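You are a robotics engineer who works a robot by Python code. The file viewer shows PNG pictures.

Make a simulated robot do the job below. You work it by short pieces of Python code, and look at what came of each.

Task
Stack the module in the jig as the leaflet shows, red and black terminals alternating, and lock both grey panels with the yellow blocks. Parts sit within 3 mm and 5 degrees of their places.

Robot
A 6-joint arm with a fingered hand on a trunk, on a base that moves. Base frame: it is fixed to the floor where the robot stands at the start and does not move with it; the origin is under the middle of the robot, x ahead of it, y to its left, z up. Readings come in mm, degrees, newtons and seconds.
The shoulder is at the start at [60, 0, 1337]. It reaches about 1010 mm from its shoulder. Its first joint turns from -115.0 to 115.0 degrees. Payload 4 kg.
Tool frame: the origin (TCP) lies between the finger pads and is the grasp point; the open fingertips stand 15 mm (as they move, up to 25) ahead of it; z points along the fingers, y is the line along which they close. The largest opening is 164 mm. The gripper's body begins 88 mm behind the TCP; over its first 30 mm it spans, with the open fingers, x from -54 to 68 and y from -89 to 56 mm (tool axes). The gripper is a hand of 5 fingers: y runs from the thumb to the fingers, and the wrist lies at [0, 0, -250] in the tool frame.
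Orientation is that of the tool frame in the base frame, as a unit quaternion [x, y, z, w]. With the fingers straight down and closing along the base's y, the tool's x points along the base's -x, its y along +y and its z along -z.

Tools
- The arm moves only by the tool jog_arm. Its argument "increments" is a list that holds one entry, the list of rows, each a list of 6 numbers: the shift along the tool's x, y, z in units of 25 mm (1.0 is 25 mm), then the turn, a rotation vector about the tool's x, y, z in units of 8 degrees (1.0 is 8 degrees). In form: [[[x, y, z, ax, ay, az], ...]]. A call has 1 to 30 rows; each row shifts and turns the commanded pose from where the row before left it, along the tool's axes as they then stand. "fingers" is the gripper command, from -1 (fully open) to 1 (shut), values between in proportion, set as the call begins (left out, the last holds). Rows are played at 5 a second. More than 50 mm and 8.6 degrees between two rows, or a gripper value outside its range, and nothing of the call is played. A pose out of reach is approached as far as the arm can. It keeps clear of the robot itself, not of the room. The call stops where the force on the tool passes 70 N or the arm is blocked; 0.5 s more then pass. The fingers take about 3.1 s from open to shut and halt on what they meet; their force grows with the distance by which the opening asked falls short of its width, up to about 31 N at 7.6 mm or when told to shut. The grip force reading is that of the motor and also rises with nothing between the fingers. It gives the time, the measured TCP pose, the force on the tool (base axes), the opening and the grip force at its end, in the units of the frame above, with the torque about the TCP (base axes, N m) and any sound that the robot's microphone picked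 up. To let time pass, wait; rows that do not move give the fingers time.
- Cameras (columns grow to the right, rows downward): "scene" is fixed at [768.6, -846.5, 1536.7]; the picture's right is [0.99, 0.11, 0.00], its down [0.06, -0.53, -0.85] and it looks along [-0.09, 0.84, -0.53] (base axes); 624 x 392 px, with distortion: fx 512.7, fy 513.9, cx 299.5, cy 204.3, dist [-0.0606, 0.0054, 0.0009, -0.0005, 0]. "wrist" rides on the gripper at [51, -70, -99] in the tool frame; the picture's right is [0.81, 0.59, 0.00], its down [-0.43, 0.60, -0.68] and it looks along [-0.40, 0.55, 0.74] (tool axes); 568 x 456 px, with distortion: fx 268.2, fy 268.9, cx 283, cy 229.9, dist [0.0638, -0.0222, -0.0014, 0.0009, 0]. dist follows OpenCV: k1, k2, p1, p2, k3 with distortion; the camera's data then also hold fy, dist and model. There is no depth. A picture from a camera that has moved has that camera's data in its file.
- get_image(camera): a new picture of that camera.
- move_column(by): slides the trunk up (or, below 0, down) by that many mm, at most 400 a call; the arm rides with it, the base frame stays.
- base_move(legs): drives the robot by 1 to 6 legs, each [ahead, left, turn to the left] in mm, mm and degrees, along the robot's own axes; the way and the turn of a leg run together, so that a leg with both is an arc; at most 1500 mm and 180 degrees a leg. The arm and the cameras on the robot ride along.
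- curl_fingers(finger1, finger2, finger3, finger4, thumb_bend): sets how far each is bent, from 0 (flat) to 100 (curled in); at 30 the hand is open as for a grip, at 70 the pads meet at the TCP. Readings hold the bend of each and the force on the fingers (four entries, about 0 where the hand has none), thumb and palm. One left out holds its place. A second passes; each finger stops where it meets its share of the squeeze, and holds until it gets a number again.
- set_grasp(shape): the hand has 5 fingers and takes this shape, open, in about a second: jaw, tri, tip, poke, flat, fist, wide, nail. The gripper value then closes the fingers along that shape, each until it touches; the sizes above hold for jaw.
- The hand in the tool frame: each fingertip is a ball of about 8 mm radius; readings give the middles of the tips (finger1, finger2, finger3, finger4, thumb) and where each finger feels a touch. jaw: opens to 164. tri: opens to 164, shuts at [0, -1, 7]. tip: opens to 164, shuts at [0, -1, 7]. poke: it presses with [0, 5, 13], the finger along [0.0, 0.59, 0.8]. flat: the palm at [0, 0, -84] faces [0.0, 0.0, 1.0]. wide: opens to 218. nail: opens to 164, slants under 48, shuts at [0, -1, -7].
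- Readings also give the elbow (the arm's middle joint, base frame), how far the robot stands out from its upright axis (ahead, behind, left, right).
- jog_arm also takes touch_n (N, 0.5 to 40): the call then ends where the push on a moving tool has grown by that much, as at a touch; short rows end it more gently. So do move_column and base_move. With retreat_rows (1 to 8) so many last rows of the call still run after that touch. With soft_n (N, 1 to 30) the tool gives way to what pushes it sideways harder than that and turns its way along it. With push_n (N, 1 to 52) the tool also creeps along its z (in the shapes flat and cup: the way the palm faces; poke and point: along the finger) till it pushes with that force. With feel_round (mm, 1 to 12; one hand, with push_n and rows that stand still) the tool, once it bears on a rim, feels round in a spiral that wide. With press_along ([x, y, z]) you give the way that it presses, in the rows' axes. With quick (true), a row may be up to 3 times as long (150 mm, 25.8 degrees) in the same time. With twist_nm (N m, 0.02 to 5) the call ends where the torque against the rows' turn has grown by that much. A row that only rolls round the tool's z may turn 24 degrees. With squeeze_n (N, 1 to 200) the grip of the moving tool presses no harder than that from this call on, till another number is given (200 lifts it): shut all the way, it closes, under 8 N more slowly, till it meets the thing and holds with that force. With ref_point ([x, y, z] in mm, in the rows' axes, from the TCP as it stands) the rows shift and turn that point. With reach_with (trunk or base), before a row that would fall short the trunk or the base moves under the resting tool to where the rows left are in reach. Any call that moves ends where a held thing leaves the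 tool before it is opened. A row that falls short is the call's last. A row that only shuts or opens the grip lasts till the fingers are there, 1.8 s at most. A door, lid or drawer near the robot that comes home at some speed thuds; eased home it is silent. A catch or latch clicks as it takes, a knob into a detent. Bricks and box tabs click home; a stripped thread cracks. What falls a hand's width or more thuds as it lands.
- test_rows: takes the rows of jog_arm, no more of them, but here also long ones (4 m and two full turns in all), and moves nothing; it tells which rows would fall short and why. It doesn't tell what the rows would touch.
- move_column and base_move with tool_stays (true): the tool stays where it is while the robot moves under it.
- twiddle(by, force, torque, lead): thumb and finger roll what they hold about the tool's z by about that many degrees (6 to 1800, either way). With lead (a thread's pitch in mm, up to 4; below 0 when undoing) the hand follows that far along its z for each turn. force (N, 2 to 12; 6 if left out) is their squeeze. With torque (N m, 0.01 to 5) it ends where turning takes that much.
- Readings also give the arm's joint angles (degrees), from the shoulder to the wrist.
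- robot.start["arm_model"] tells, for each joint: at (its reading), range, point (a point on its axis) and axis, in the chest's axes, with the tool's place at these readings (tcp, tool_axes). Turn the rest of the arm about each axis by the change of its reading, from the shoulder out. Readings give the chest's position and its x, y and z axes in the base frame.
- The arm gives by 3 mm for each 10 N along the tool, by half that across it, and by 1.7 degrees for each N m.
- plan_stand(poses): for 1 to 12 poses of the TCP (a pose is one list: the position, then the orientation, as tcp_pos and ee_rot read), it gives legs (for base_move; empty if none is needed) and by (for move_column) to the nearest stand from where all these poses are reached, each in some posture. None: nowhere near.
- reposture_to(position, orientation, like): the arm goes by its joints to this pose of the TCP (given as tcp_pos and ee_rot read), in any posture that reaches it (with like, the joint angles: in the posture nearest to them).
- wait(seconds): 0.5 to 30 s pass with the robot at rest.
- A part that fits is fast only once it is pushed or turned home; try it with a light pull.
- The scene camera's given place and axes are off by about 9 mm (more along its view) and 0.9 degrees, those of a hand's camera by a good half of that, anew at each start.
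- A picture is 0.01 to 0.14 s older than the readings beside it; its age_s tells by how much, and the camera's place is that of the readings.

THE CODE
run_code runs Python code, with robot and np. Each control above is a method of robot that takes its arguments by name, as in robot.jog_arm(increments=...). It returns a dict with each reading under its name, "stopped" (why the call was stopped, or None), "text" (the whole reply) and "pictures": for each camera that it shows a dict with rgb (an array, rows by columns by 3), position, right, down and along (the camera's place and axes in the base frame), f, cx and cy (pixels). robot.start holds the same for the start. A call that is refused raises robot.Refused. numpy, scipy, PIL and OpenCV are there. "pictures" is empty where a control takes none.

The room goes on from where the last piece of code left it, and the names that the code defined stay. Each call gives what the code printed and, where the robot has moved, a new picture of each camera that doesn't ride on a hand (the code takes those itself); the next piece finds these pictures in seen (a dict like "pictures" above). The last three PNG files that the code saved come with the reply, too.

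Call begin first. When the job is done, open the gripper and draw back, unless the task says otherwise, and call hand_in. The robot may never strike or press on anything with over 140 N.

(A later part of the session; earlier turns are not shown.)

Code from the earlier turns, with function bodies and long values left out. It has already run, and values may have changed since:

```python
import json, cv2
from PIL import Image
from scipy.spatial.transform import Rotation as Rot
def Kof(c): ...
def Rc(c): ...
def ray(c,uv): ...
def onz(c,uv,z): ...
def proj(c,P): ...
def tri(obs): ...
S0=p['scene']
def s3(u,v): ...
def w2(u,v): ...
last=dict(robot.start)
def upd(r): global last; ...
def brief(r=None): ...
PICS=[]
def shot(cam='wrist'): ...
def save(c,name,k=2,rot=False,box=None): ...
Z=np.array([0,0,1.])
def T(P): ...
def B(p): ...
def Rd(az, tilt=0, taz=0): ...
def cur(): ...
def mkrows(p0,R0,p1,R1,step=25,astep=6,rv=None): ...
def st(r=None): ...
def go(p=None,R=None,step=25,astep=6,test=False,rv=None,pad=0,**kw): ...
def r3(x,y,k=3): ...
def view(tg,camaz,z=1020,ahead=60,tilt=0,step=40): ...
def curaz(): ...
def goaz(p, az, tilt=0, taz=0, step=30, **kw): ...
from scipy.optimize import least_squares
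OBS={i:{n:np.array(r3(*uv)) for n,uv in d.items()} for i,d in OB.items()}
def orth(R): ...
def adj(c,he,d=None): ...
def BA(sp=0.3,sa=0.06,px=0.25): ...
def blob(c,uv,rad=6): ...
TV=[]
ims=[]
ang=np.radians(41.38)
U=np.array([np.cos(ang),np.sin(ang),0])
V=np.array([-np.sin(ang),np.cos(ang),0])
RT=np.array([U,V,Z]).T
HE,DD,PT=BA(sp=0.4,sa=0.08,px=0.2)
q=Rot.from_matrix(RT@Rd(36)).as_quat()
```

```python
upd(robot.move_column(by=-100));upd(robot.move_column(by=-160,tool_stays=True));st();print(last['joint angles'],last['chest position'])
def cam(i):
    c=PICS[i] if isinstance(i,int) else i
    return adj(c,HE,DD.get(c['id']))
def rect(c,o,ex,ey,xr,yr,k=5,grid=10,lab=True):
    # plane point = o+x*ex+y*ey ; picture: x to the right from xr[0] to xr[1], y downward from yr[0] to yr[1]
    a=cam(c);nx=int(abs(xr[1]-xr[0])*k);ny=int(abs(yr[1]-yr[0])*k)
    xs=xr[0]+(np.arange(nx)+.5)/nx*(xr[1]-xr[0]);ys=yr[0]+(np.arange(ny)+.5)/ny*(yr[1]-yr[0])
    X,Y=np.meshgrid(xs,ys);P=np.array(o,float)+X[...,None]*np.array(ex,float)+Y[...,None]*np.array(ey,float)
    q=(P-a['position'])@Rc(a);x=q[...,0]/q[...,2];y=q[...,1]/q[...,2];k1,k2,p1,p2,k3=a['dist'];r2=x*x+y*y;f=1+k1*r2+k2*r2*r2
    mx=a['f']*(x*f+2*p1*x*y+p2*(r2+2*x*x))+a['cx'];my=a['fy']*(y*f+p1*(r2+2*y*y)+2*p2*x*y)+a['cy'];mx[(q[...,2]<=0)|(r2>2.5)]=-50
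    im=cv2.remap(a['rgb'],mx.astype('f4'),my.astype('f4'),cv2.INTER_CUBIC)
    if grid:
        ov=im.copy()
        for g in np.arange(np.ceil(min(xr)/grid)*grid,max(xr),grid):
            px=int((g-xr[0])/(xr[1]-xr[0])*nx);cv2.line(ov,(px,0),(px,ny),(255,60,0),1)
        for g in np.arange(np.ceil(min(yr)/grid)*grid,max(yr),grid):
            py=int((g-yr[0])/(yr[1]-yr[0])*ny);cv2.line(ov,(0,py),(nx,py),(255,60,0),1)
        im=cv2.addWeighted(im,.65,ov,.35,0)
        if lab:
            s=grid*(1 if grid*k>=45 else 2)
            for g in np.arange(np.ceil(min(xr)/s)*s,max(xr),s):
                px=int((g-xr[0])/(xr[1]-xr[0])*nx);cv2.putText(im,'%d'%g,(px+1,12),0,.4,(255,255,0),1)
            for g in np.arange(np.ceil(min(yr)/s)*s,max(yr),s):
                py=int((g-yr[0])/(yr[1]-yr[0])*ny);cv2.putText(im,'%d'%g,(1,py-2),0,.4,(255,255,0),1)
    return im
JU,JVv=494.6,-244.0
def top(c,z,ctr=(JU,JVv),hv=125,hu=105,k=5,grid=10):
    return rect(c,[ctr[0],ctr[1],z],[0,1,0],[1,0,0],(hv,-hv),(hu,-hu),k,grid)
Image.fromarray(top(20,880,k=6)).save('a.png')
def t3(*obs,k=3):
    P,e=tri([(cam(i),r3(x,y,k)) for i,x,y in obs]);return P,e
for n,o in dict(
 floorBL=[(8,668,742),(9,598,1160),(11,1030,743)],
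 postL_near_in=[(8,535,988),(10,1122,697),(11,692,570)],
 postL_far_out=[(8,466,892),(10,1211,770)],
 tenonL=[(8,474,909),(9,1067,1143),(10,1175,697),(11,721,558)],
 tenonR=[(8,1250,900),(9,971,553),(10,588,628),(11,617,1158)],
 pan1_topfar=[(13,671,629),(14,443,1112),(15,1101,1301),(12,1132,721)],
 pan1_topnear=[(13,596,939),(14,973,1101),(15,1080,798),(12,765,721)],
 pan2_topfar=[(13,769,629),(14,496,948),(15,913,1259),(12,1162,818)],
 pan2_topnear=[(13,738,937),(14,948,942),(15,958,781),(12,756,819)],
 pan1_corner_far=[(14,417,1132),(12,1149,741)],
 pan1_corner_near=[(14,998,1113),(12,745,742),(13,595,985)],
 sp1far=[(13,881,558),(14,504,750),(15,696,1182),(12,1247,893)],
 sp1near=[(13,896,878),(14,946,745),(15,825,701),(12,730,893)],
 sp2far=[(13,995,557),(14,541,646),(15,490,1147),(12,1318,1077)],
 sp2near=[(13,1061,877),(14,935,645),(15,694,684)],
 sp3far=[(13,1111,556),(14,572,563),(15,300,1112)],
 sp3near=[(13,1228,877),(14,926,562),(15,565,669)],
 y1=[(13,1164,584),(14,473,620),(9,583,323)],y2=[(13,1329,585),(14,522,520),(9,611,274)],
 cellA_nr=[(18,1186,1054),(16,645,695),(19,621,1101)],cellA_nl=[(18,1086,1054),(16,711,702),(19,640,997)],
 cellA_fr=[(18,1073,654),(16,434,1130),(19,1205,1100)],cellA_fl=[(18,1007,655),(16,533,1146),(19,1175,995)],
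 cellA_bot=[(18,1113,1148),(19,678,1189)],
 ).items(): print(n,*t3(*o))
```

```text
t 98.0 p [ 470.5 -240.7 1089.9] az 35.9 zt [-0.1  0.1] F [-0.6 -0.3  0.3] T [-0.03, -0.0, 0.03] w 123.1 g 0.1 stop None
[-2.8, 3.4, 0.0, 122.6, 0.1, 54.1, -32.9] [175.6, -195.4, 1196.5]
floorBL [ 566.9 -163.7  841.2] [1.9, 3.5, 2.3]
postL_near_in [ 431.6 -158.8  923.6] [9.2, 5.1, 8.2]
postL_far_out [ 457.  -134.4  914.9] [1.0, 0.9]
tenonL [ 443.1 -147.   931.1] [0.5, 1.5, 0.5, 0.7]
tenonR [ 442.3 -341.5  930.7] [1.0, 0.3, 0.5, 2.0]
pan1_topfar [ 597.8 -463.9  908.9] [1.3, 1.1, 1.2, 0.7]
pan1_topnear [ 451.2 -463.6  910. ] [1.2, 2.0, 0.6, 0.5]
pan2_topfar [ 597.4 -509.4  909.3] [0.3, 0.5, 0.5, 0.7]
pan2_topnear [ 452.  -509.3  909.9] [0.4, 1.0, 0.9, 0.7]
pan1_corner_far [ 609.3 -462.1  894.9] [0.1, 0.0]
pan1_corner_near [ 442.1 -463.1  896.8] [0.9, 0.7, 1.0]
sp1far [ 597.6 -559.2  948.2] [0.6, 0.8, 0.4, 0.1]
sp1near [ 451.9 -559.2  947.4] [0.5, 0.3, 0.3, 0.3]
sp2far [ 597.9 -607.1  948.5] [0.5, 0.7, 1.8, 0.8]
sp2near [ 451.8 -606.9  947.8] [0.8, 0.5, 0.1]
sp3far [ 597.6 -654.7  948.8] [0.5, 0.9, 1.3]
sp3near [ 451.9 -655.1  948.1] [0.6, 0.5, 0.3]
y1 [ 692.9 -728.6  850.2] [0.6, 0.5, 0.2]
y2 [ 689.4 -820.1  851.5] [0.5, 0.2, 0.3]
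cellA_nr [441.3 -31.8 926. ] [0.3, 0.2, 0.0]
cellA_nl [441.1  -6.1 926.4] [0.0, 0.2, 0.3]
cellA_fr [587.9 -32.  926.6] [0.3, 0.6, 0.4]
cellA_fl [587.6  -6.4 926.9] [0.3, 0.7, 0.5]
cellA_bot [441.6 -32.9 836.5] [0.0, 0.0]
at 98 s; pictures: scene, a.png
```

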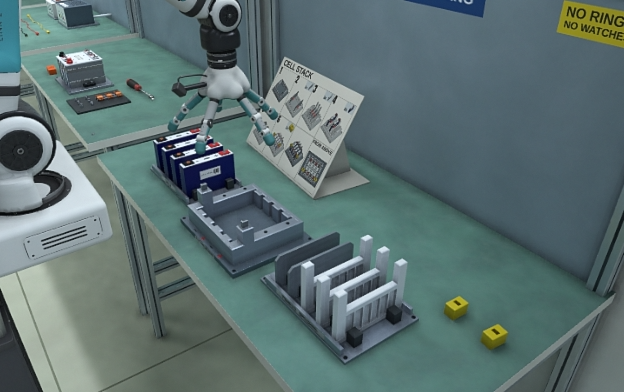

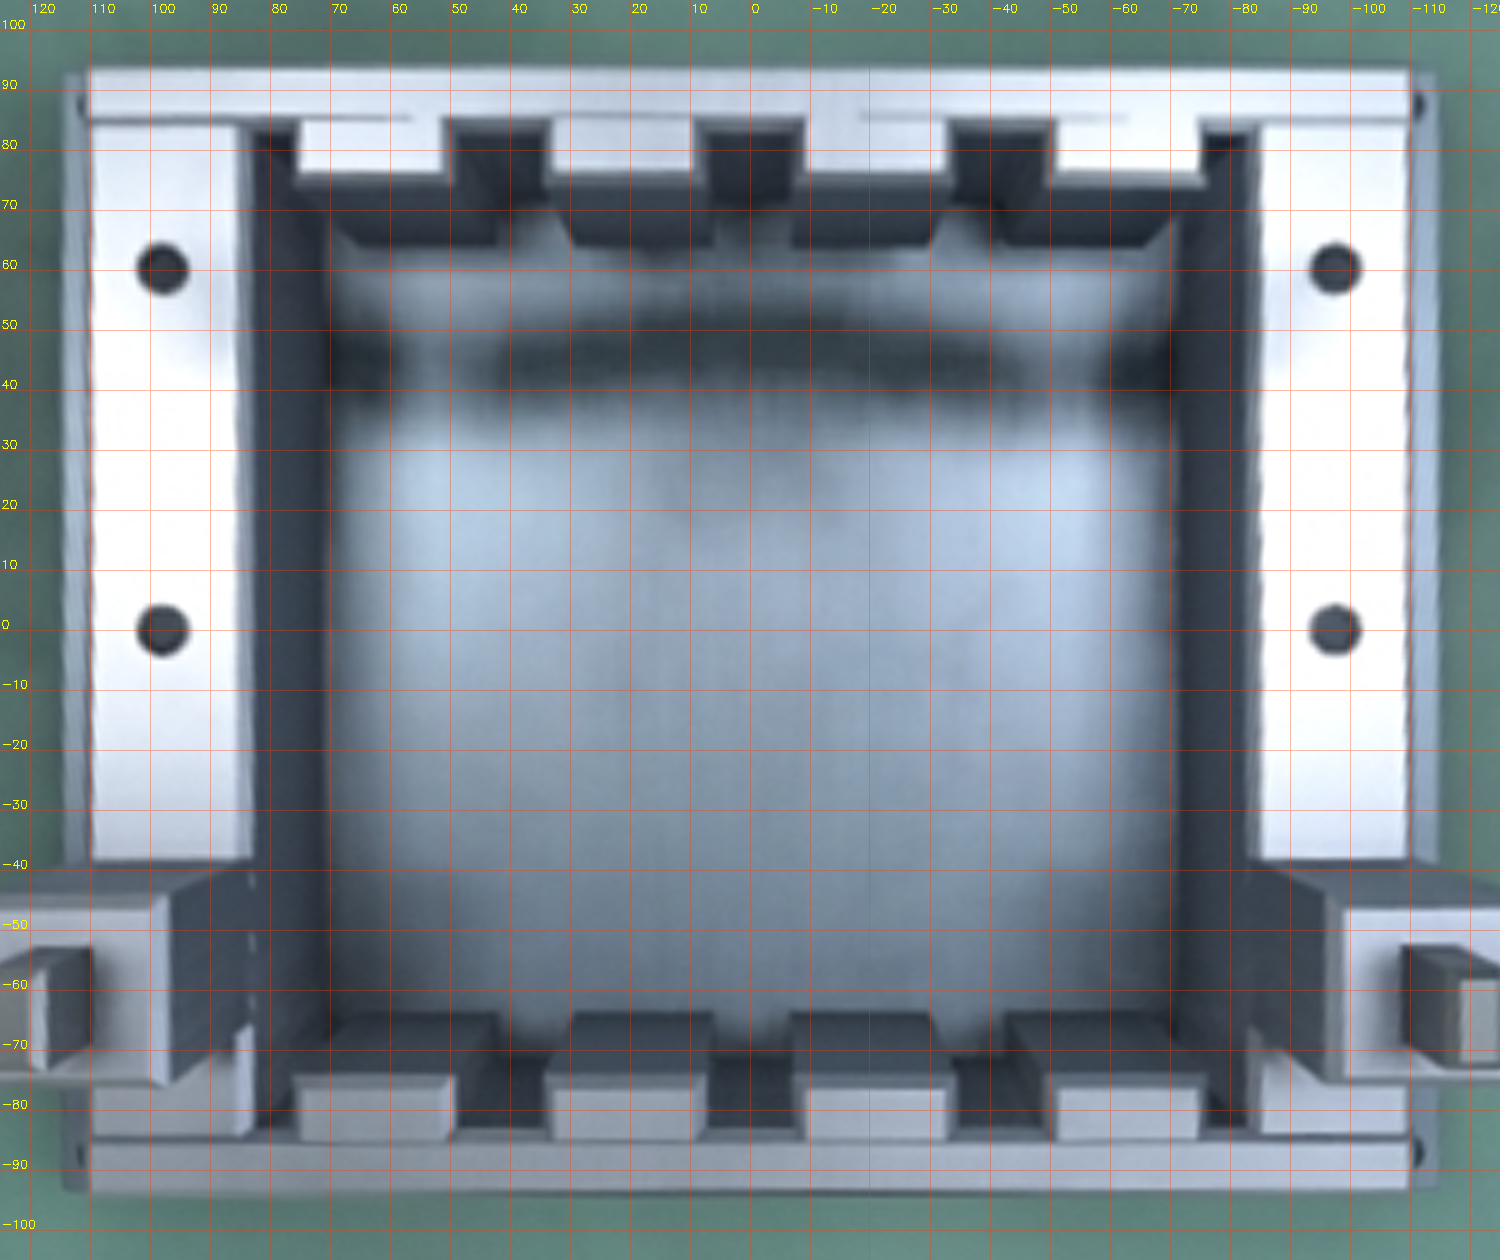

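```python
def azof(R): return np.degrees(np.arctan2(R[1,1],R[0,1]))
def go(p=None,R=None,step=25,astep=6,test=False,pad=0,quiet=False,**kw):
    p0,R0=cur(); p=p0 if p is None else np.array(p,float); R=R0 if R is None else R
    a0,a1=azof(R0),azof(R)
    if abs(a1-a0)>120:
        Rm=Rd((a0+a1)/2);pm=(p0+p)/2
        rows=mkrows(p0,R0,pm,Rm,step,astep)+mkrows(pm,Rm,p,R,step,astep)
    else: rows=mkrows(p0,R0,p,R,step,astep)
    rows+=[[0]*6]*pad
    if test:
        print(robot.test_rows(increments=[rows[:30]])['text']); return
    for i in range(0,len(rows),30):
        r=upd(robot.jog_arm(increments=[rows[i:i+30]],**kw))
        if 'out of reach' in r['text']: st(); print(r['text']); raise RuntimeError('fell short')
        if r['stopped']: break
    if not quiet or r['stopped']: st()
    return r
# calibrate the scene camera on the measured screws and terminals
sc=dict(JFR=(701,812),JBR=(930,716),JFL=(553,654),JLm=(673,586),JLb=(735,566),JRm=(796,695),JRb=(863,669),RLF=(793,835))
P3=[PT[n] for n in sc]+[[692.9,-728.6,850.2],[689.4,-820.1,851.5],PT['cA'],PT['cD'],PT['sA'],PT['sD'],[597.6,-559.2,948.2],[597.6,-654.7,948.8],[451.9,-655.1,948.1],[451.9,-559.2,947.4]]
uv=[s3(*v) for v in list(sc.values())+[(1371,908),(1486,995),(565,486),(484,414),(675,454),(588,389),(1100,712),(1203,784),(1020,878),(922,792)]]
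S0=dict(S0);S0['tcp']=np.zeros(3)
def rs(x): return np.r_[((proj(adj(S0,x),P3)-uv)/0.4).ravel(),x[:3]/9,x[3:]/0.9]
s=least_squares(rs,np.zeros(6));SE=s.x;print(SE,(rs(SE)[:-6]*.4).round(1))
def cam(i):
    c=PICS[i] if isinstance(i,int) else i
    return adj(c,SE) if c['rgb'].shape[1]==624 else adj(c,HE,DD.get(c.get('id')))
a=cam(S0);print(a['position'],a['along'].round(3).tolist())
pv=a['position']+a['along']*560+a['down']*60;print(pv)
caz=np.degrees(np.arctan2(a['along'][1],a['along'][0]))
go(pv,Rd(caz-90,25,caz+180),step=40,astep=8,test=True)
```

```text
[  5.6  10.  -13.7   0.4  -0.    0.1] [-0.3  0.  -0.3  0.1 -0.2 -0.2 -0.1  0.1  0.  -0.3  0.1 -0.  -0.1  0.   0.3 -0.3  0.5  0.4 -0.2 -0.6  0.2 -0.3  0.7  0.3 -0.5  0.  -0.2 -0.   0.1  0.1  0.1
  0.2  0.  -0.  -0.2  0.4]
[   12.  -1160.3  1535.5] [0.49, 0.696, -0.525]
[ 268.4 -796.3 1190.5]
every row is in reach
fingertips at the last pose, as now bent (base frame): [[681.0, -319.0, 1153.0], [815.0, -342.0, 1172.0], [829.0, -467.0, 1230.0], [703.0, -520.0, 1248.0], [609.0, -427.0, 1203.0]]
at 98 s; pictures: scene
```

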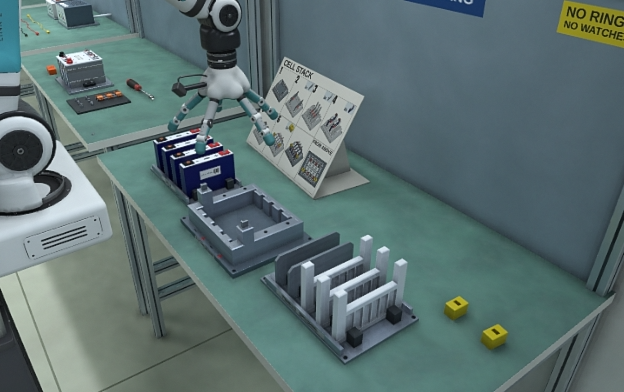

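```python
go(pv,Rd(caz-90,25,caz+180),step=40,astep=8)
def fing(v,n=None,**kw):
    r=upd(robot.jog_arm(increments=[[[0]*6]*(n or 3)],fingers=float(v),**kw))
    return r
def w2f(w): return 1-2*w/164
def setw(w,**kw):
    r=fing(w2f(w),1,**kw)
    for i in range(4):
        w0=r['width'];r=upd(robot.jog_arm(increments=[[[0]*6]*2]))
        if abs(r['width']-w0)<0.3: break
    return r
ims=[];HS={}
for s in ['tri','tip','jaw']:
    upd(robot.set_grasp(shape=s));row=[]
    for w_ in [40,26,6]:
        r=setw(w_);print(s,w_,r['width'],r['fingertips'],r['bend'])
        c=shot('scene');HS[s,w_]=c;p,R=cur()
        row.append(rect(c,p,R[:,1],R[:,2],(-70,70),(-100,30),k=3.5))
    ims.append(np.hstack(row))
Image.fromarray(np.vstack(ims)).save('a.png')
```

```text
t 102.2 p [ 268.7 -797.  1191.5] az -35.0 zt [-13.8 -19.9] F [0.7 0.5 0.8] T [-0.01, -0.0, -0.02] w 123.1 g 0.0 stop None
tri 40 37.6 [[112.9, -36.2, -10.9], [15.7, 23.2, 6.8], [-15.8, 21.8, 6.7], [-112.1, -36.6, -10.7], [0.0, -28.2, 6.6]] [0.0, 60.0, 60.0, 0.0, 61.0]
tri 26 27.6 [[109.7, -36.1, -8.8], [13.0, 16.6, 6.0], [-11.9, 17.5, 6.6], [-112.1, -36.4, -9.6], [-0.2, -21.0, 5.7]] [0.0, 64.0, 64.0, 0.0, 63.0]
tri 6 6.6 [[109.1, -35.0, -6.7], [7.3, 8.9, 7.7], [-6.9, 9.0, 6.6], [-108.6, -34.8, -8.4], [0.0, -11.5, 5.9]] [6.0, 68.0, 68.0, 6.0, 68.0]
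tip 40 40.4 [[111.5, -36.0, -9.9], [16.4, 22.8, 6.6], [-17.0, 22.5, 6.7], [-108.6, -34.8, -6.6], [-0.3, -28.6, 5.7]] [0.0, 60.0, 60.0, 7.0, 60.0]
tip 26 24.7 [[110.4, -35.4, -8.1], [12.1, 16.9, 6.8], [-11.5, 16.7, 7.0], [-110.8, -36.2, -9.6], [-0.3, -21.5, 8.1]] [4.0, 64.0, 64.0, 0.0, 64.0]
tip 6 7.5 [[112.2, -35.3, -9.9], [7.0, 9.5, 6.4], [-7.2, 9.3, 5.9], [-110.9, -35.9, -8.1], [-0.4, -11.6, 5.2]] [0.0, 69.0, 69.0, 0.0, 68.0]
jaw 40 39.8 [[27.6, -7.7, 7.4], [15.6, 22.3, 7.0], [-16.4, 21.8, 7.4], [-25.8, -8.2, 5.2], [-0.3, -27.5, 6.1]] [60.0, 61.0, 60.0, 61.0, 60.0]
jaw 26 25.7 [[19.9, -6.7, 5.5], [12.9, 16.7, 6.9], [-11.2, 17.7, 5.6], [-20.1, -6.7, 7.1], [0.1, -21.4, 6.9]] [64.0, 64.0, 64.0, 64.0, 64.0]
jaw 6 6.1 [[12.2, -4.6, 6.7], [6.9, 9.8, 7.8], [-7.2, 9.4, 6.7], [-11.7, -3.5, 6.8], [-0.1, -11.6, 6.6]] [67.0, 68.0, 68.0, 68.0, 68.0]
at 131 s; pictures: scene, a.png
```

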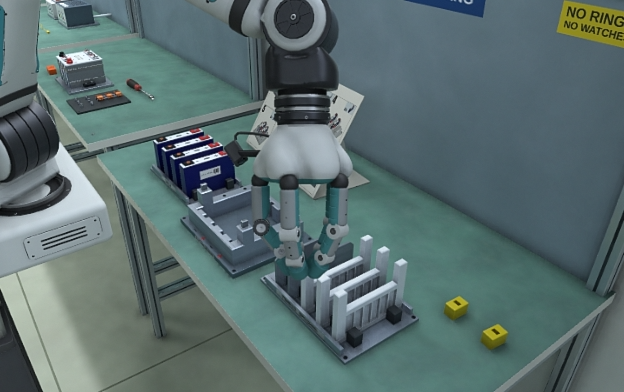

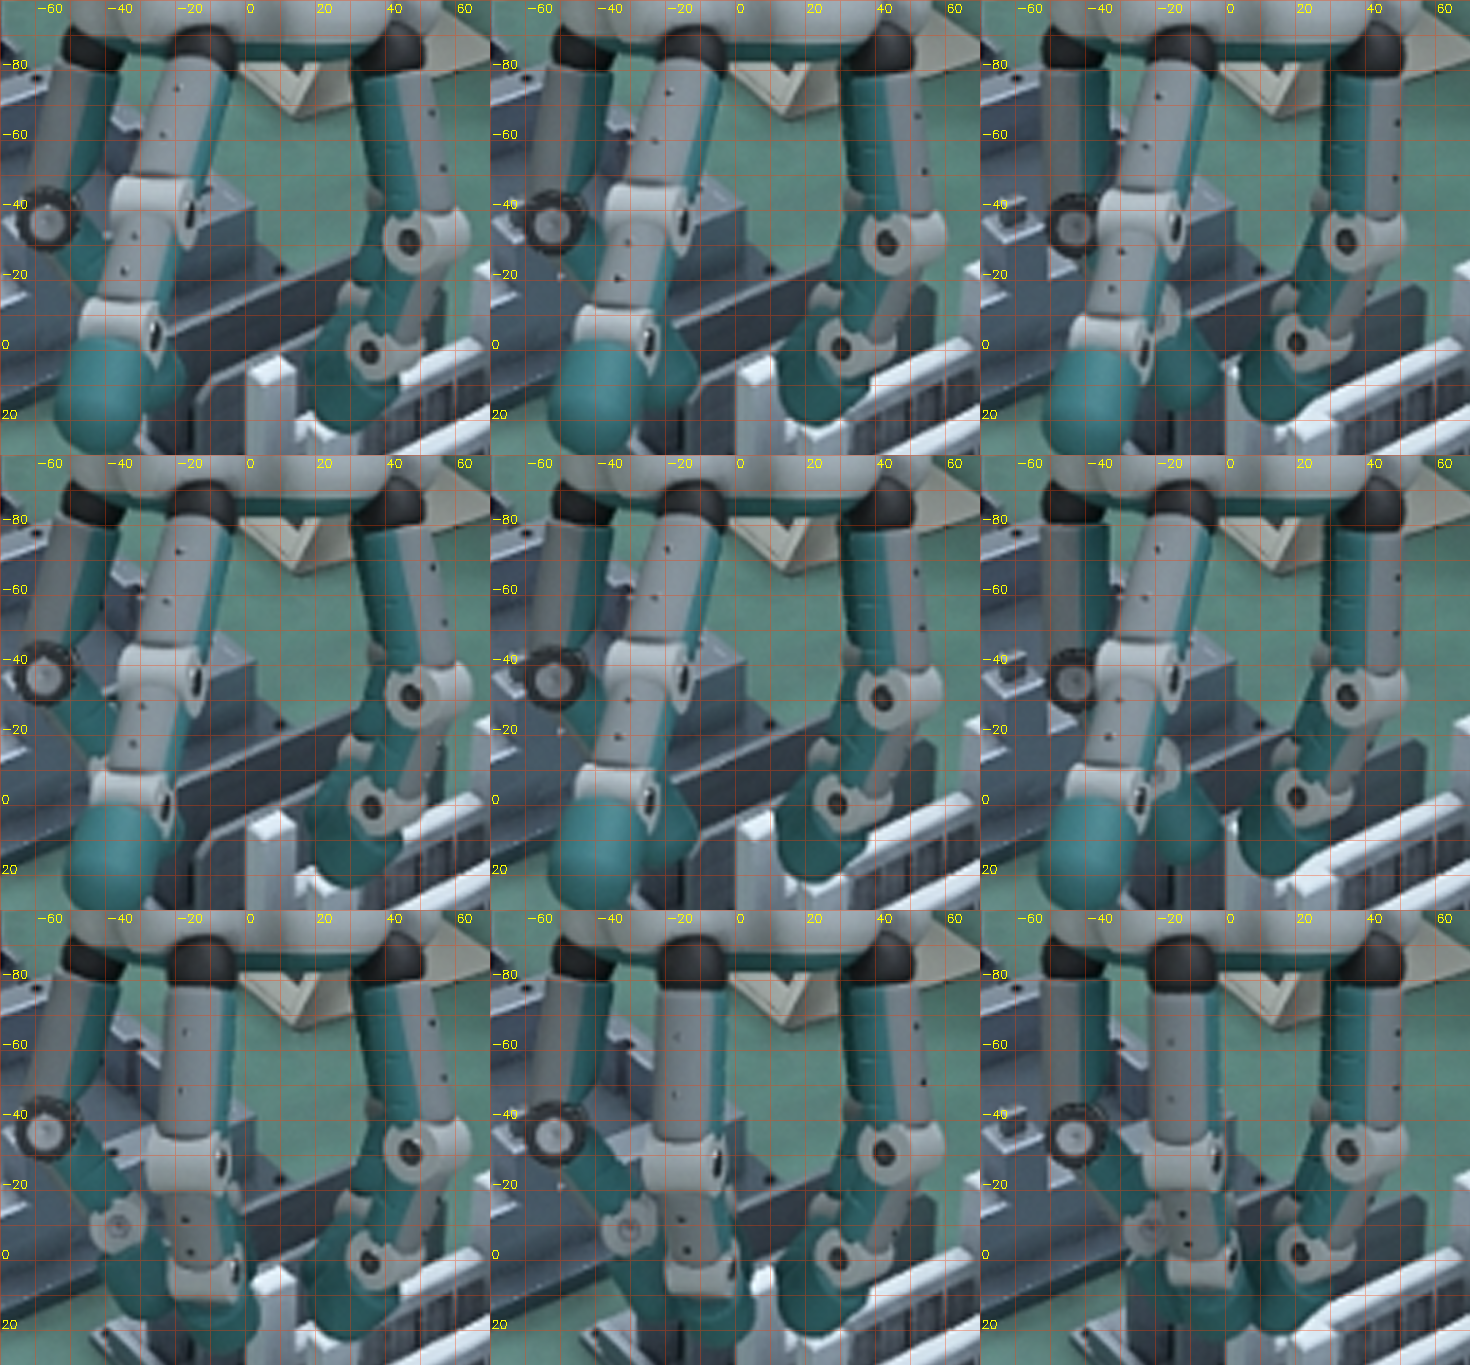

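```python
a=rect(14,[524.7,-559.2+7.5,0],[1,0,0],[0,0,1],(95,-95),(960,820),k=4)
b=rect(9,[524.7,-463.7+3,0],[1,0,0],[0,0,1],(95,-95),(960,820),k=4)
c_=rect(12,[494.6,-244+83.5,0],[1,0,0],[0,0,1],(-95,95),(960,820),k=4)
d=rect(9,[494.6,-244-83.5,0],[1,0,0],[0,0,1],(95,-95),(960,820),k=4)
Image.fromarray(np.vstack([np.hstack([a,b]),np.hstack([c_,d])])).save('a.png')
a=rect(13,[524.7-83,0,0],[0,1,0],[0,0,1],(-445,-675),(960,820),k=6)
Image.fromarray(a).save('b.png')
```

```text
at 131 s; pictures: a.png, b.png
```

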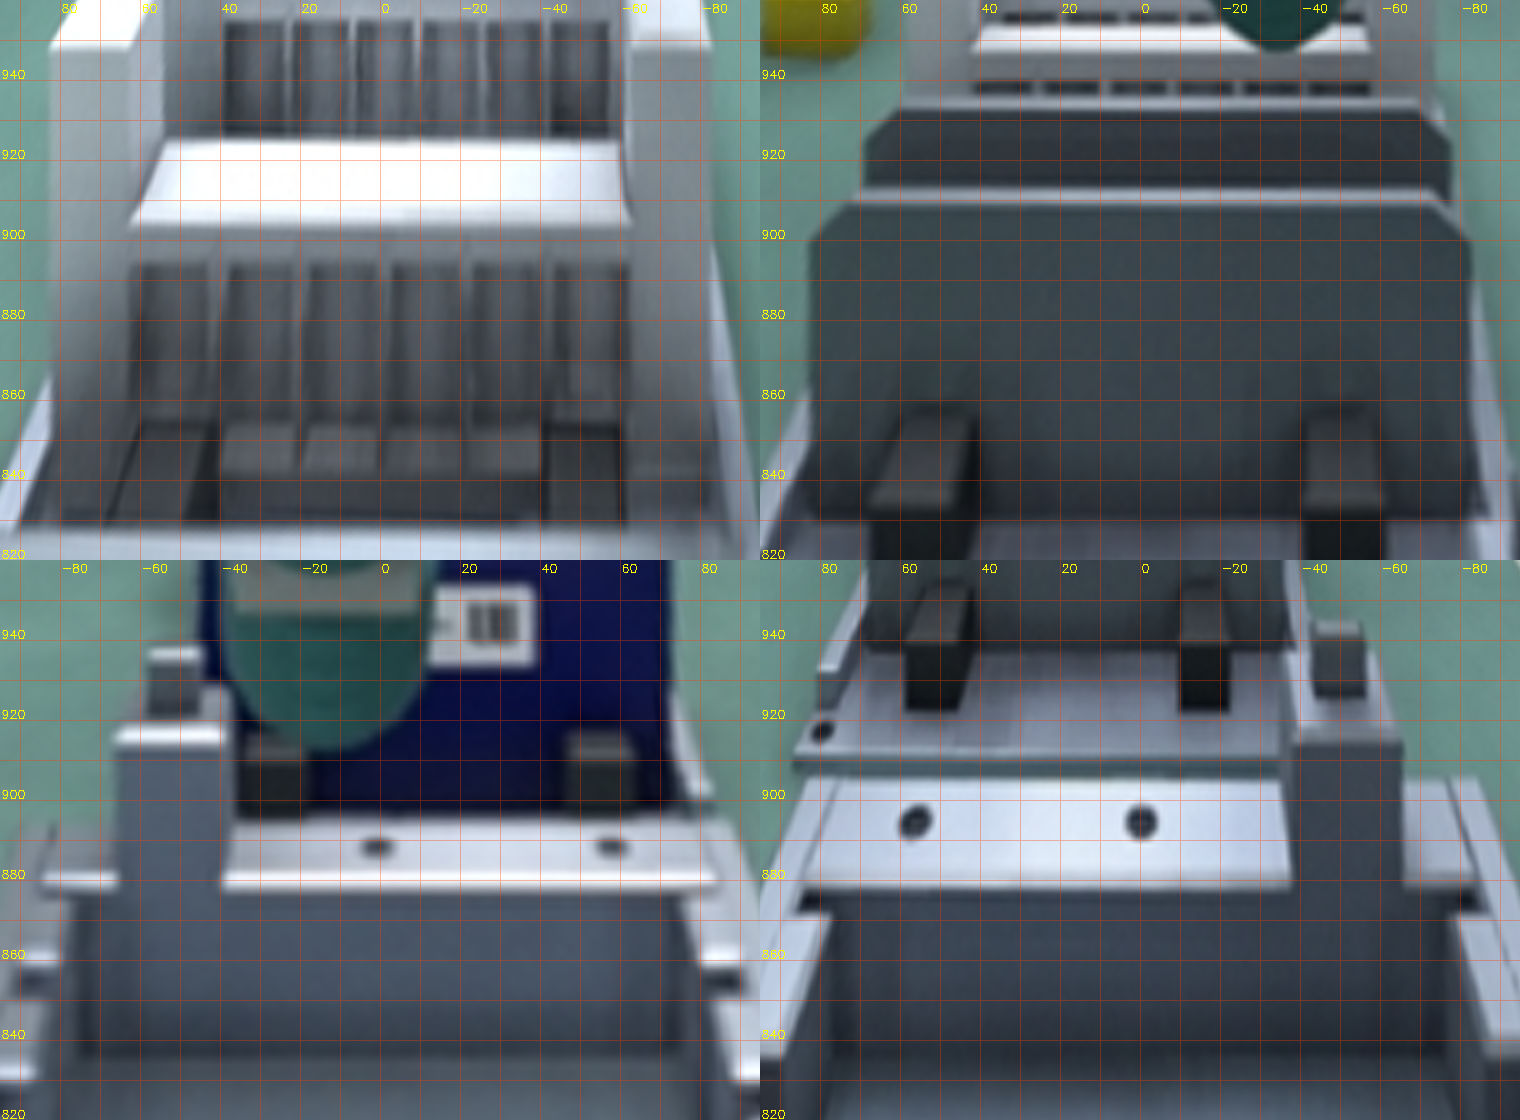

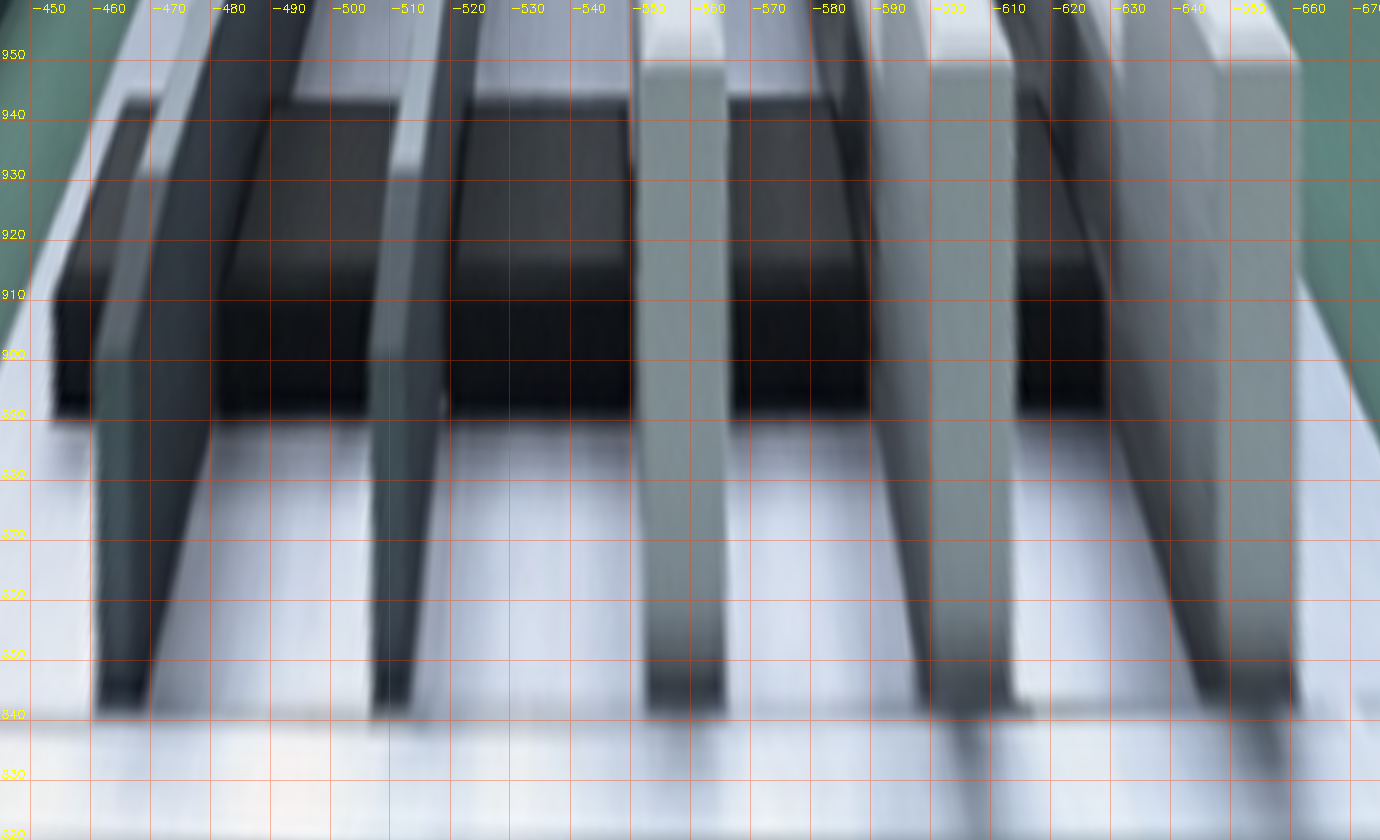

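```python
def fine(p,R,tol=0.45,atol=0.2,n=4,**kw):
    for i in range(n):
        p0,R0=cur()
        if np.linalg.norm(p0-p)<tol and np.degrees(Rot.from_matrix(R0.T@R).magnitude())<atol: break
        r=go(p,R,step=10,pad=2,quiet=True,**kw)
        if r['stopped']: break
    st()
def tips():
    p,R=cur();return p+np.array(last['fingertips'])@R.T
def ff(): print('  tips',last['fingertips'],'ff',last['finger forces'],[l for l in last['text'].split('\n') if any(k in l for k in ('touch','sound','hear','click','thud','slid','left the'))])
def box(c,s,R=np.eye(3)):
    c=np.array(c,float);s=np.array(s,float)/2;E=[]
    for ax in range(3):
        o=[i for i in range(3) if i!=ax]
        for a in (-1,1):
            for b in (-1,1):
                p=np.zeros(3);p[o[0]]=a*s[o[0]];p[o[1]]=b*s[o[1]];q=p.copy();p[ax]=-s[ax];q[ax]=s[ax];E.append((c+R@p,c+R@q))
    return E
def draw(c,E=(),pts=(),k=2,crop=None,col=(255,255,0)):
    a=cam(c);im=cv2.resize(a['rgb'],None,fx=k,fy=k,interpolation=cv2.INTER_CUBIC)
    for p,q in E:
        L=np.linspace(p,q,12);L=L[((L-a['position'])@a['along'])>20]
        if len(L)>1: cv2.polylines(im,[np.round(((proj(a,L)+.5)*k-.5)*16).astype(np.int32)],False,col,1,cv2.LINE_AA,4)
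    for p in pts:
        uv=(proj(a,p)[0]+.5)*k-.5;cv2.drawMarker(im,(int(round(uv[0])),int(round(uv[1]))),(255,0,0),0,10,1)
    if a['rgb'].shape[1]==568: im=np.ascontiguousarray(im[::-1,::-1])
    if crop: im=im[int(crop[1]*k):int(crop[3]*k),int(crop[0]*k):int(crop[2]*k)]
    return im
def out(ims,name='a.png'):
    if not isinstance(ims,list): ims=[ims]
    h=max(i.shape[0] for i in ims);Image.fromarray(np.hstack([np.pad(i,((0,h-i.shape[0]),(0,0),(0,0))) for i in ims])).save(name)
def scrop(c,P,half=60,k=5,E=()):
    uv=proj(cam(c),P)[0];x=int(np.clip(uv[0],half,624-half));y=int(np.clip(uv[1],half,392-half))
    return draw(c,E,k=k,crop=(x-half,y-half,x+half,y+half))
RU=524.7
go([480,-500,1080],Rd(45),step=40,astep=8)
upd(robot.set_grasp(shape='tri'));setw(24)
go([RU,-463.7+1.1,980],Rd(90),step=30,astep=8)
go([RU,-463.7+1.1,932],Rd(90),step=15)
fine([RU,-463.7+1.1,932],Rd(90));ff()
c=shot();s=shot('scene');E=box([RU,-463.7,870],[165,6,80])
out([draw(c,E,tips()),scrop(s,cur()[0],70,6,E)])
```

```text
t 134.2 p [ 479.9 -500.2 1081.3] az 44.8 zt [0.1 0.2] F [-0.9  0.5 -0.1] T [-0.0, 0.01, 0.03] w 6.1 g 0.0 stop None
t 141.8 p [ 527.4 -461.6  979.2] az 90.1 zt [-0.1  0. ] F [-0.2  0.5 -0.1] T [0.0, -0.04, 0.01] w 23.8 g 0.0 stop None
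t 143.0 p [ 523.1 -465.3  931.4] az 90.1 zt [-0.3 -0. ] F [0.5 0.1 0. ] T [0.02, 0.02, -0.01] w 23.8 g 0.1 stop None
t 145.7 p [ 525.5 -463.1  930.4] az 89.9 zt [ 0.1 -0.3] F [-0.4  1.  -0.2] T [0.02, 0.01, 0.01] w 23.8 g 0.1 stop None
  tips [[113.1, -37.1, -10.0], [12.3, 15.9, 5.3], [-12.3, 16.5, 6.5], [-110.5, -34.6, -8.1], [0.7, -20.5, 7.2]] ff [0.1, 0.0, 0.0, 0.1, 0.0, 0.1] []
at 146 s; pictures: scene, a.png
```

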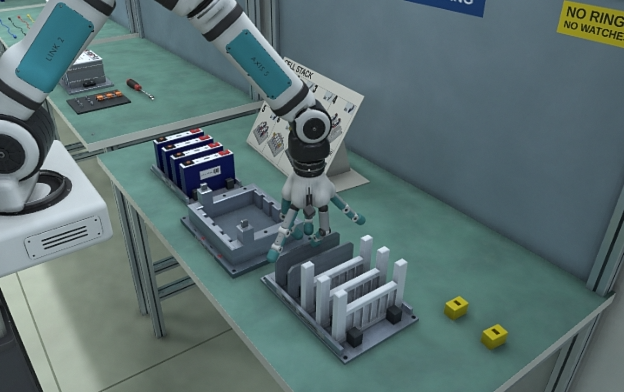

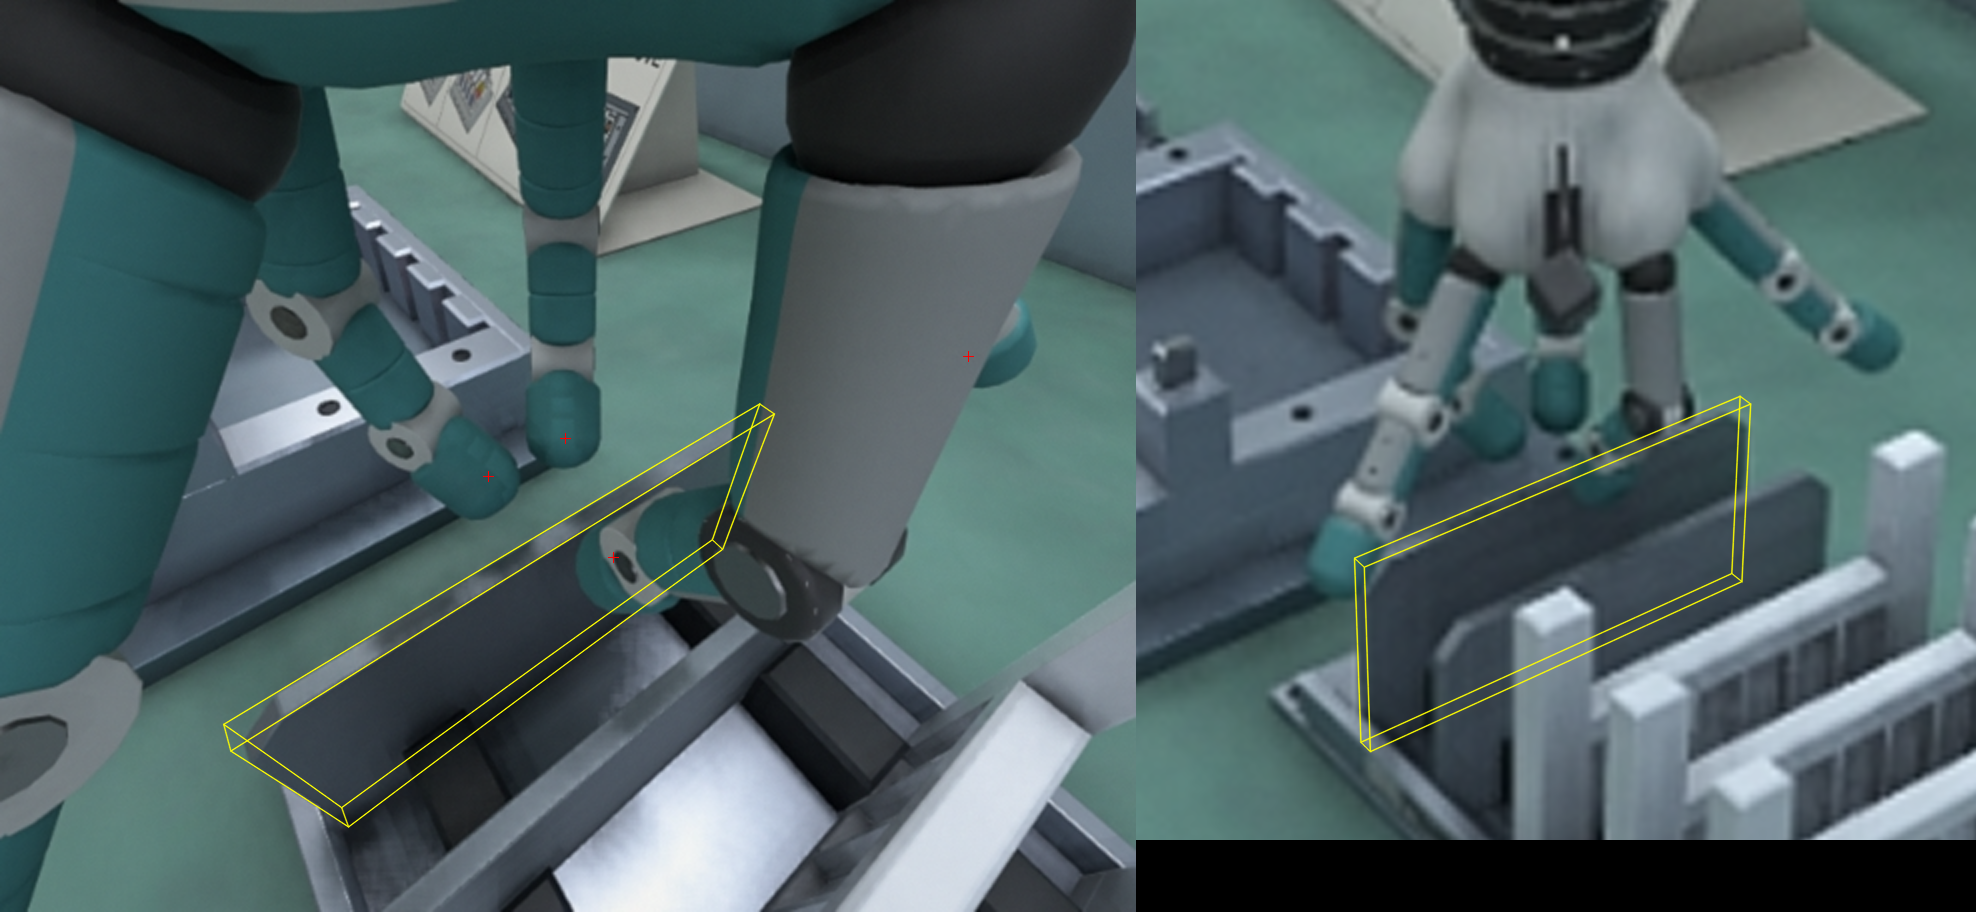

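```python
def rel(d,n=1,pad=2,rv=(0,0,0),**kw):
    R=cur()[1];row=[float(x) for x in list(R.T@np.array(d,float)/n/25)+list(R.T@np.array(rv,float)/n/8)]
    return upd(robot.jog_arm(increments=[[row]*n+[[0]*6]*pad],**kw))
for d in [(0,0,0),(0,0,0),(0,0,3),(0,0,3),(0,0,0),(0,1,0),(0,1,0),(0,1,0),(0,1,0),(0,-1,0),(0,-1,0),(0,-1,0),(0,-1,0),(1,0,0),(1,0,0),(1,0,0),(-1,0,0),(-1,0,0),(-1,0,0),(0,0,0),(0,0,0)]:
    p0=cur()[0];rel(d);p,R=cur();print(d,p,p-p0,'az %.2f'%azof(R),np.degrees(R[:2,2]).round(2).tolist(),last['joint angles'])
```

```text
(0, 0, 0) [ 525.5 -463.1  930.5] [0.  0.  0.1] az 89.95 [0.13, -0.3] [23.5, 32.3, 0.0, 109.4, -0.3, 38.0, -113.1]
(0, 0, 0) [ 525.4 -463.   930.5] [-0.1  0.1  0. ] az 89.95 [0.13, -0.3] [23.5, 32.3, 0.0, 109.4, -0.3, 38.0, -113.1]
(0, 0, 3) [ 524.1 -463.7  933. ] [-1.3 -0.7  2.5] az 89.95 [0.13, -0.3] [23.6, 31.9, 0.0, 109.5, -0.3, 38.4, -113.1]
(0, 0, 3) [ 523.9 -462.6  936.8] [-0.2  1.1  3.8] az 89.95 [0.13, -0.3] [23.5, 31.5, 0.0, 109.5, -0.3, 38.7, -113.0]
(0, 0, 0) [ 523.8 -462.7  936.7] [-0.1 -0.1 -0.1] az 89.95 [0.13, -0.3] [23.5, 31.6, 0.0, 109.5, -0.3, 38.7, -113.0]
(0, 1, 0) [ 523.2 -461.7  936.9] [-0.6  1.   0.2] az 89.95 [0.13, -0.3] [23.4, 31.4, 0.0, 109.7, -0.3, 38.6, -112.9]
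(0, 1, 0) [ 523.8 -460.8  936.2] [ 0.7  0.9 -0.7] az 90.09 [0.03, -0.25] [23.3, 31.4, 0.0, 109.8, -0.3, 38.6, -112.9]
(0, 1, 0) [ 523.9 -459.1  936. ] [ 0.1  1.8 -0.2] az 90.09 [0.03, -0.25] [23.2, 31.4, 0.0, 109.8, -0.3, 38.5, -112.7]
(0, 1, 0) [ 523.7 -459.5  936.6] [-0.3 -0.4  0.6] az 90.09 [0.03, -0.25] [23.1, 31.3, 0.0, 109.9, -0.3, 38.5, -112.6]
(0, -1, 0) [ 523.8 -460.4  936.8] [ 0.1 -0.9  0.2] az 89.95 [-0.01, -0.36] [23.3, 31.4, 0.0, 109.8, -0.3, 38.6, -112.8]
(0, -1, 0) [ 523.7 -461.9  936.4] [-0.1 -1.5 -0.4] az 89.95 [-0.01, -0.36] [23.3, 31.4, 0.0, 109.7, -0.3, 38.7, -112.9]
(0, -1, 0) [ 524.3 -462.7  935.5] [ 0.6 -0.8 -0.9] az 89.95 [-0.01, -0.36] [23.4, 31.6, 0.0, 109.5, -0.3, 38.6, -112.9]
(0, -1, 0) [ 524.4 -462.1  935.4] [ 0.1  0.6 -0.1] az 89.95 [-0.01, -0.36] [23.5, 31.5, 0.0, 109.5, -0.3, 38.7, -113.0]
(1, 0, 0) [ 525.2 -462.7  934.3] [ 0.8 -0.6 -1.1] az 89.95 [-0.01, -0.36] [23.4, 31.8, 0.0, 109.4, -0.3, 38.7, -113.0]
(1, 0, 0) [ 527.2 -461.8  936.3] [1.9 1.  2. ] az 89.95 [-0.01, -0.36] [23.4, 31.8, 0.0, 109.1, -0.3, 38.8, -112.9]
(1, 0, 0) [ 527.7 -461.8  936.2] [ 0.5 -0.  -0.1] az 89.95 [-0.01, -0.36] [23.3, 31.9, 0.0, 109.0, -0.3, 38.9, -112.9]
(-1, 0, 0) [ 527.2 -463.2  935.4] [-0.5 -1.4 -0.8] az 89.95 [-0.01, -0.36] [23.4, 31.8, 0.0, 109.1, -0.3, 38.8, -113.0]
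(-1, 0, 0) [ 523.7 -463.1  936.8] [-3.5  0.1  1.4] az 89.95 [-0.01, -0.36] [23.5, 31.7, 0.0, 109.3, -0.3, 38.8, -113.0]
(-1, 0, 0) [ 523.3 -463.4  936.9] [-0.4 -0.3  0.1] az 89.95 [-0.01, -0.36] [23.5, 31.6, 0.0, 109.4, -0.3, 38.8, -113.0]
(0, 0, 0) [ 523.4 -463.3  936.9] [0.1 0.1 0. ] az 89.95 [-0.01, -0.36] [23.5, 31.6, 0.0, 109.4, -0.3, 38.8, -113.0]
(0, 0, 0) [ 523.4 -463.3  936.8] [ 0.   0.  -0.1] az 89.95 [-0.01, -0.36] [23.5, 31.6, 0.0, 109.4, -0.3, 38.8, -113.0]
at 161 s; pictures: scene
```

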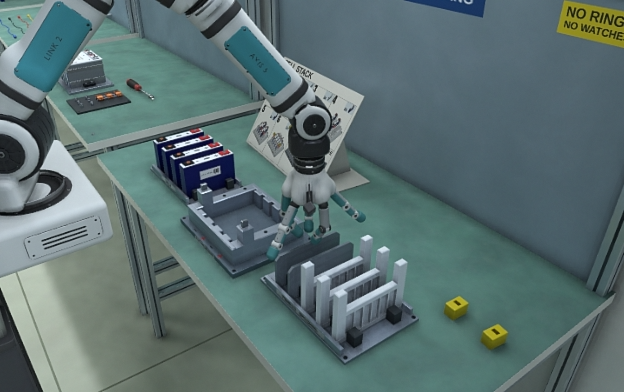

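```python
CP,CR=cur()
def sync():
    global CP,CR
    CP,CR=cur()
def blend(g):
    global CP,CR
    p,R=cur();CP=CP+g*(p-CP);CR=CR@Rot.from_rotvec(g*Rot.from_matrix(CR.T@R).as_rotvec()).as_matrix()
def go(p=None,R=None,step=25,astep=6,pad=1,quiet=False,g=None,**kw):
    global CP,CR
    p0,R0=CP,CR; p=p0 if p is None else np.array(p,float); R=R0 if R is None else R
    a0,a1=azof(R0),azof(R)
    if abs(a1-a0)>120:
        Rm=Rd((a0+a1)/2);pm=(p0+p)/2
        rows=mkrows(p0,R0,pm,Rm,step,astep)+mkrows(pm,Rm,p,R,step,astep)
    else: rows=mkrows(p0,R0,p,R,step,astep)
    rows+=[[0]*6]*pad
    for i in range(0,len(rows),30):
        r=upd(robot.jog_arm(increments=[rows[i:i+30]],**kw))
        if 'out of reach' in r['text']: sync();st(); print(r['text']); raise RuntimeError('fell short')
        if r['stopped']: break
    if r['stopped']: sync()
    else:
        d=np.linalg.norm(p-p0)+3*abs(a1-a0);CP,CR=p,R
        blend(g if g is not None else (0.8 if d>80 else 0.4 if d>15 else 0.3))
    if not quiet or r['stopped']: st()
    return r
def fine(p,R,n=3,**kw):
    for i in range(n):
        r=go(p,R,step=10,quiet=True,**kw)
        if r['stopped']: break
    st();print('  est',CP,'az %.2f'%azof(CR),np.degrees(CR[:2,2]).round(2).tolist())
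fine([RU,-462.6,925],Rd(90))
go([RU,-462.6,905],Rd(90),step=4,touch_n=4)
r=fing(1,3,squeeze_n=15);r=fing(1,3);st();ff()
c=shot();s=shot('scene')
out([draw(c,E,tips()),scrop(s,cur()[0],70,6,E)])
```

```text
t 162.8 p [ 524.5 -462.1  923.9] az 90.2 zt [ 0.1 -0. ] F [-0.3  0.4  0.6] T [-0.02, 0.03, 0.01] w 23.8 g 0.2 stop None
  est [ 524.6 -462.4  924.7] az 90.06 [0.03, -0.01]
t 164.2 p [ 524.4 -461.1  906. ] az 90.1 zt [0.1 0.2] F [-0.1 -0.  -0.2] T [-0.01, 0.02, 0.02] w 23.8 g 0.1 stop None
t 167.4 p [ 525.2 -461.   905.9] az 90.1 zt [0.1 0.3] F [-0.9  1.3 -0.8] T [-0.01, -0.01, 0.0] w 3.0 g 14.8 stop None
  tips [[97.1, -31.8, 1.5], [6.1, 8.7, 7.2], [-5.9, 7.7, 7.6], [-90.5, -28.4, 4.9], [-0.5, -8.3, 6.3]] ff [0.1, 10.2, 9.6, 0.0, 13.8, 0.1] ['touch: [-, [3.6, 4.3, 7.3], [-6.2, 4.8, 6.9], -, [-0.6, -2.6, 6.3]]']
at 167 s; pictures: scene, a.png
```

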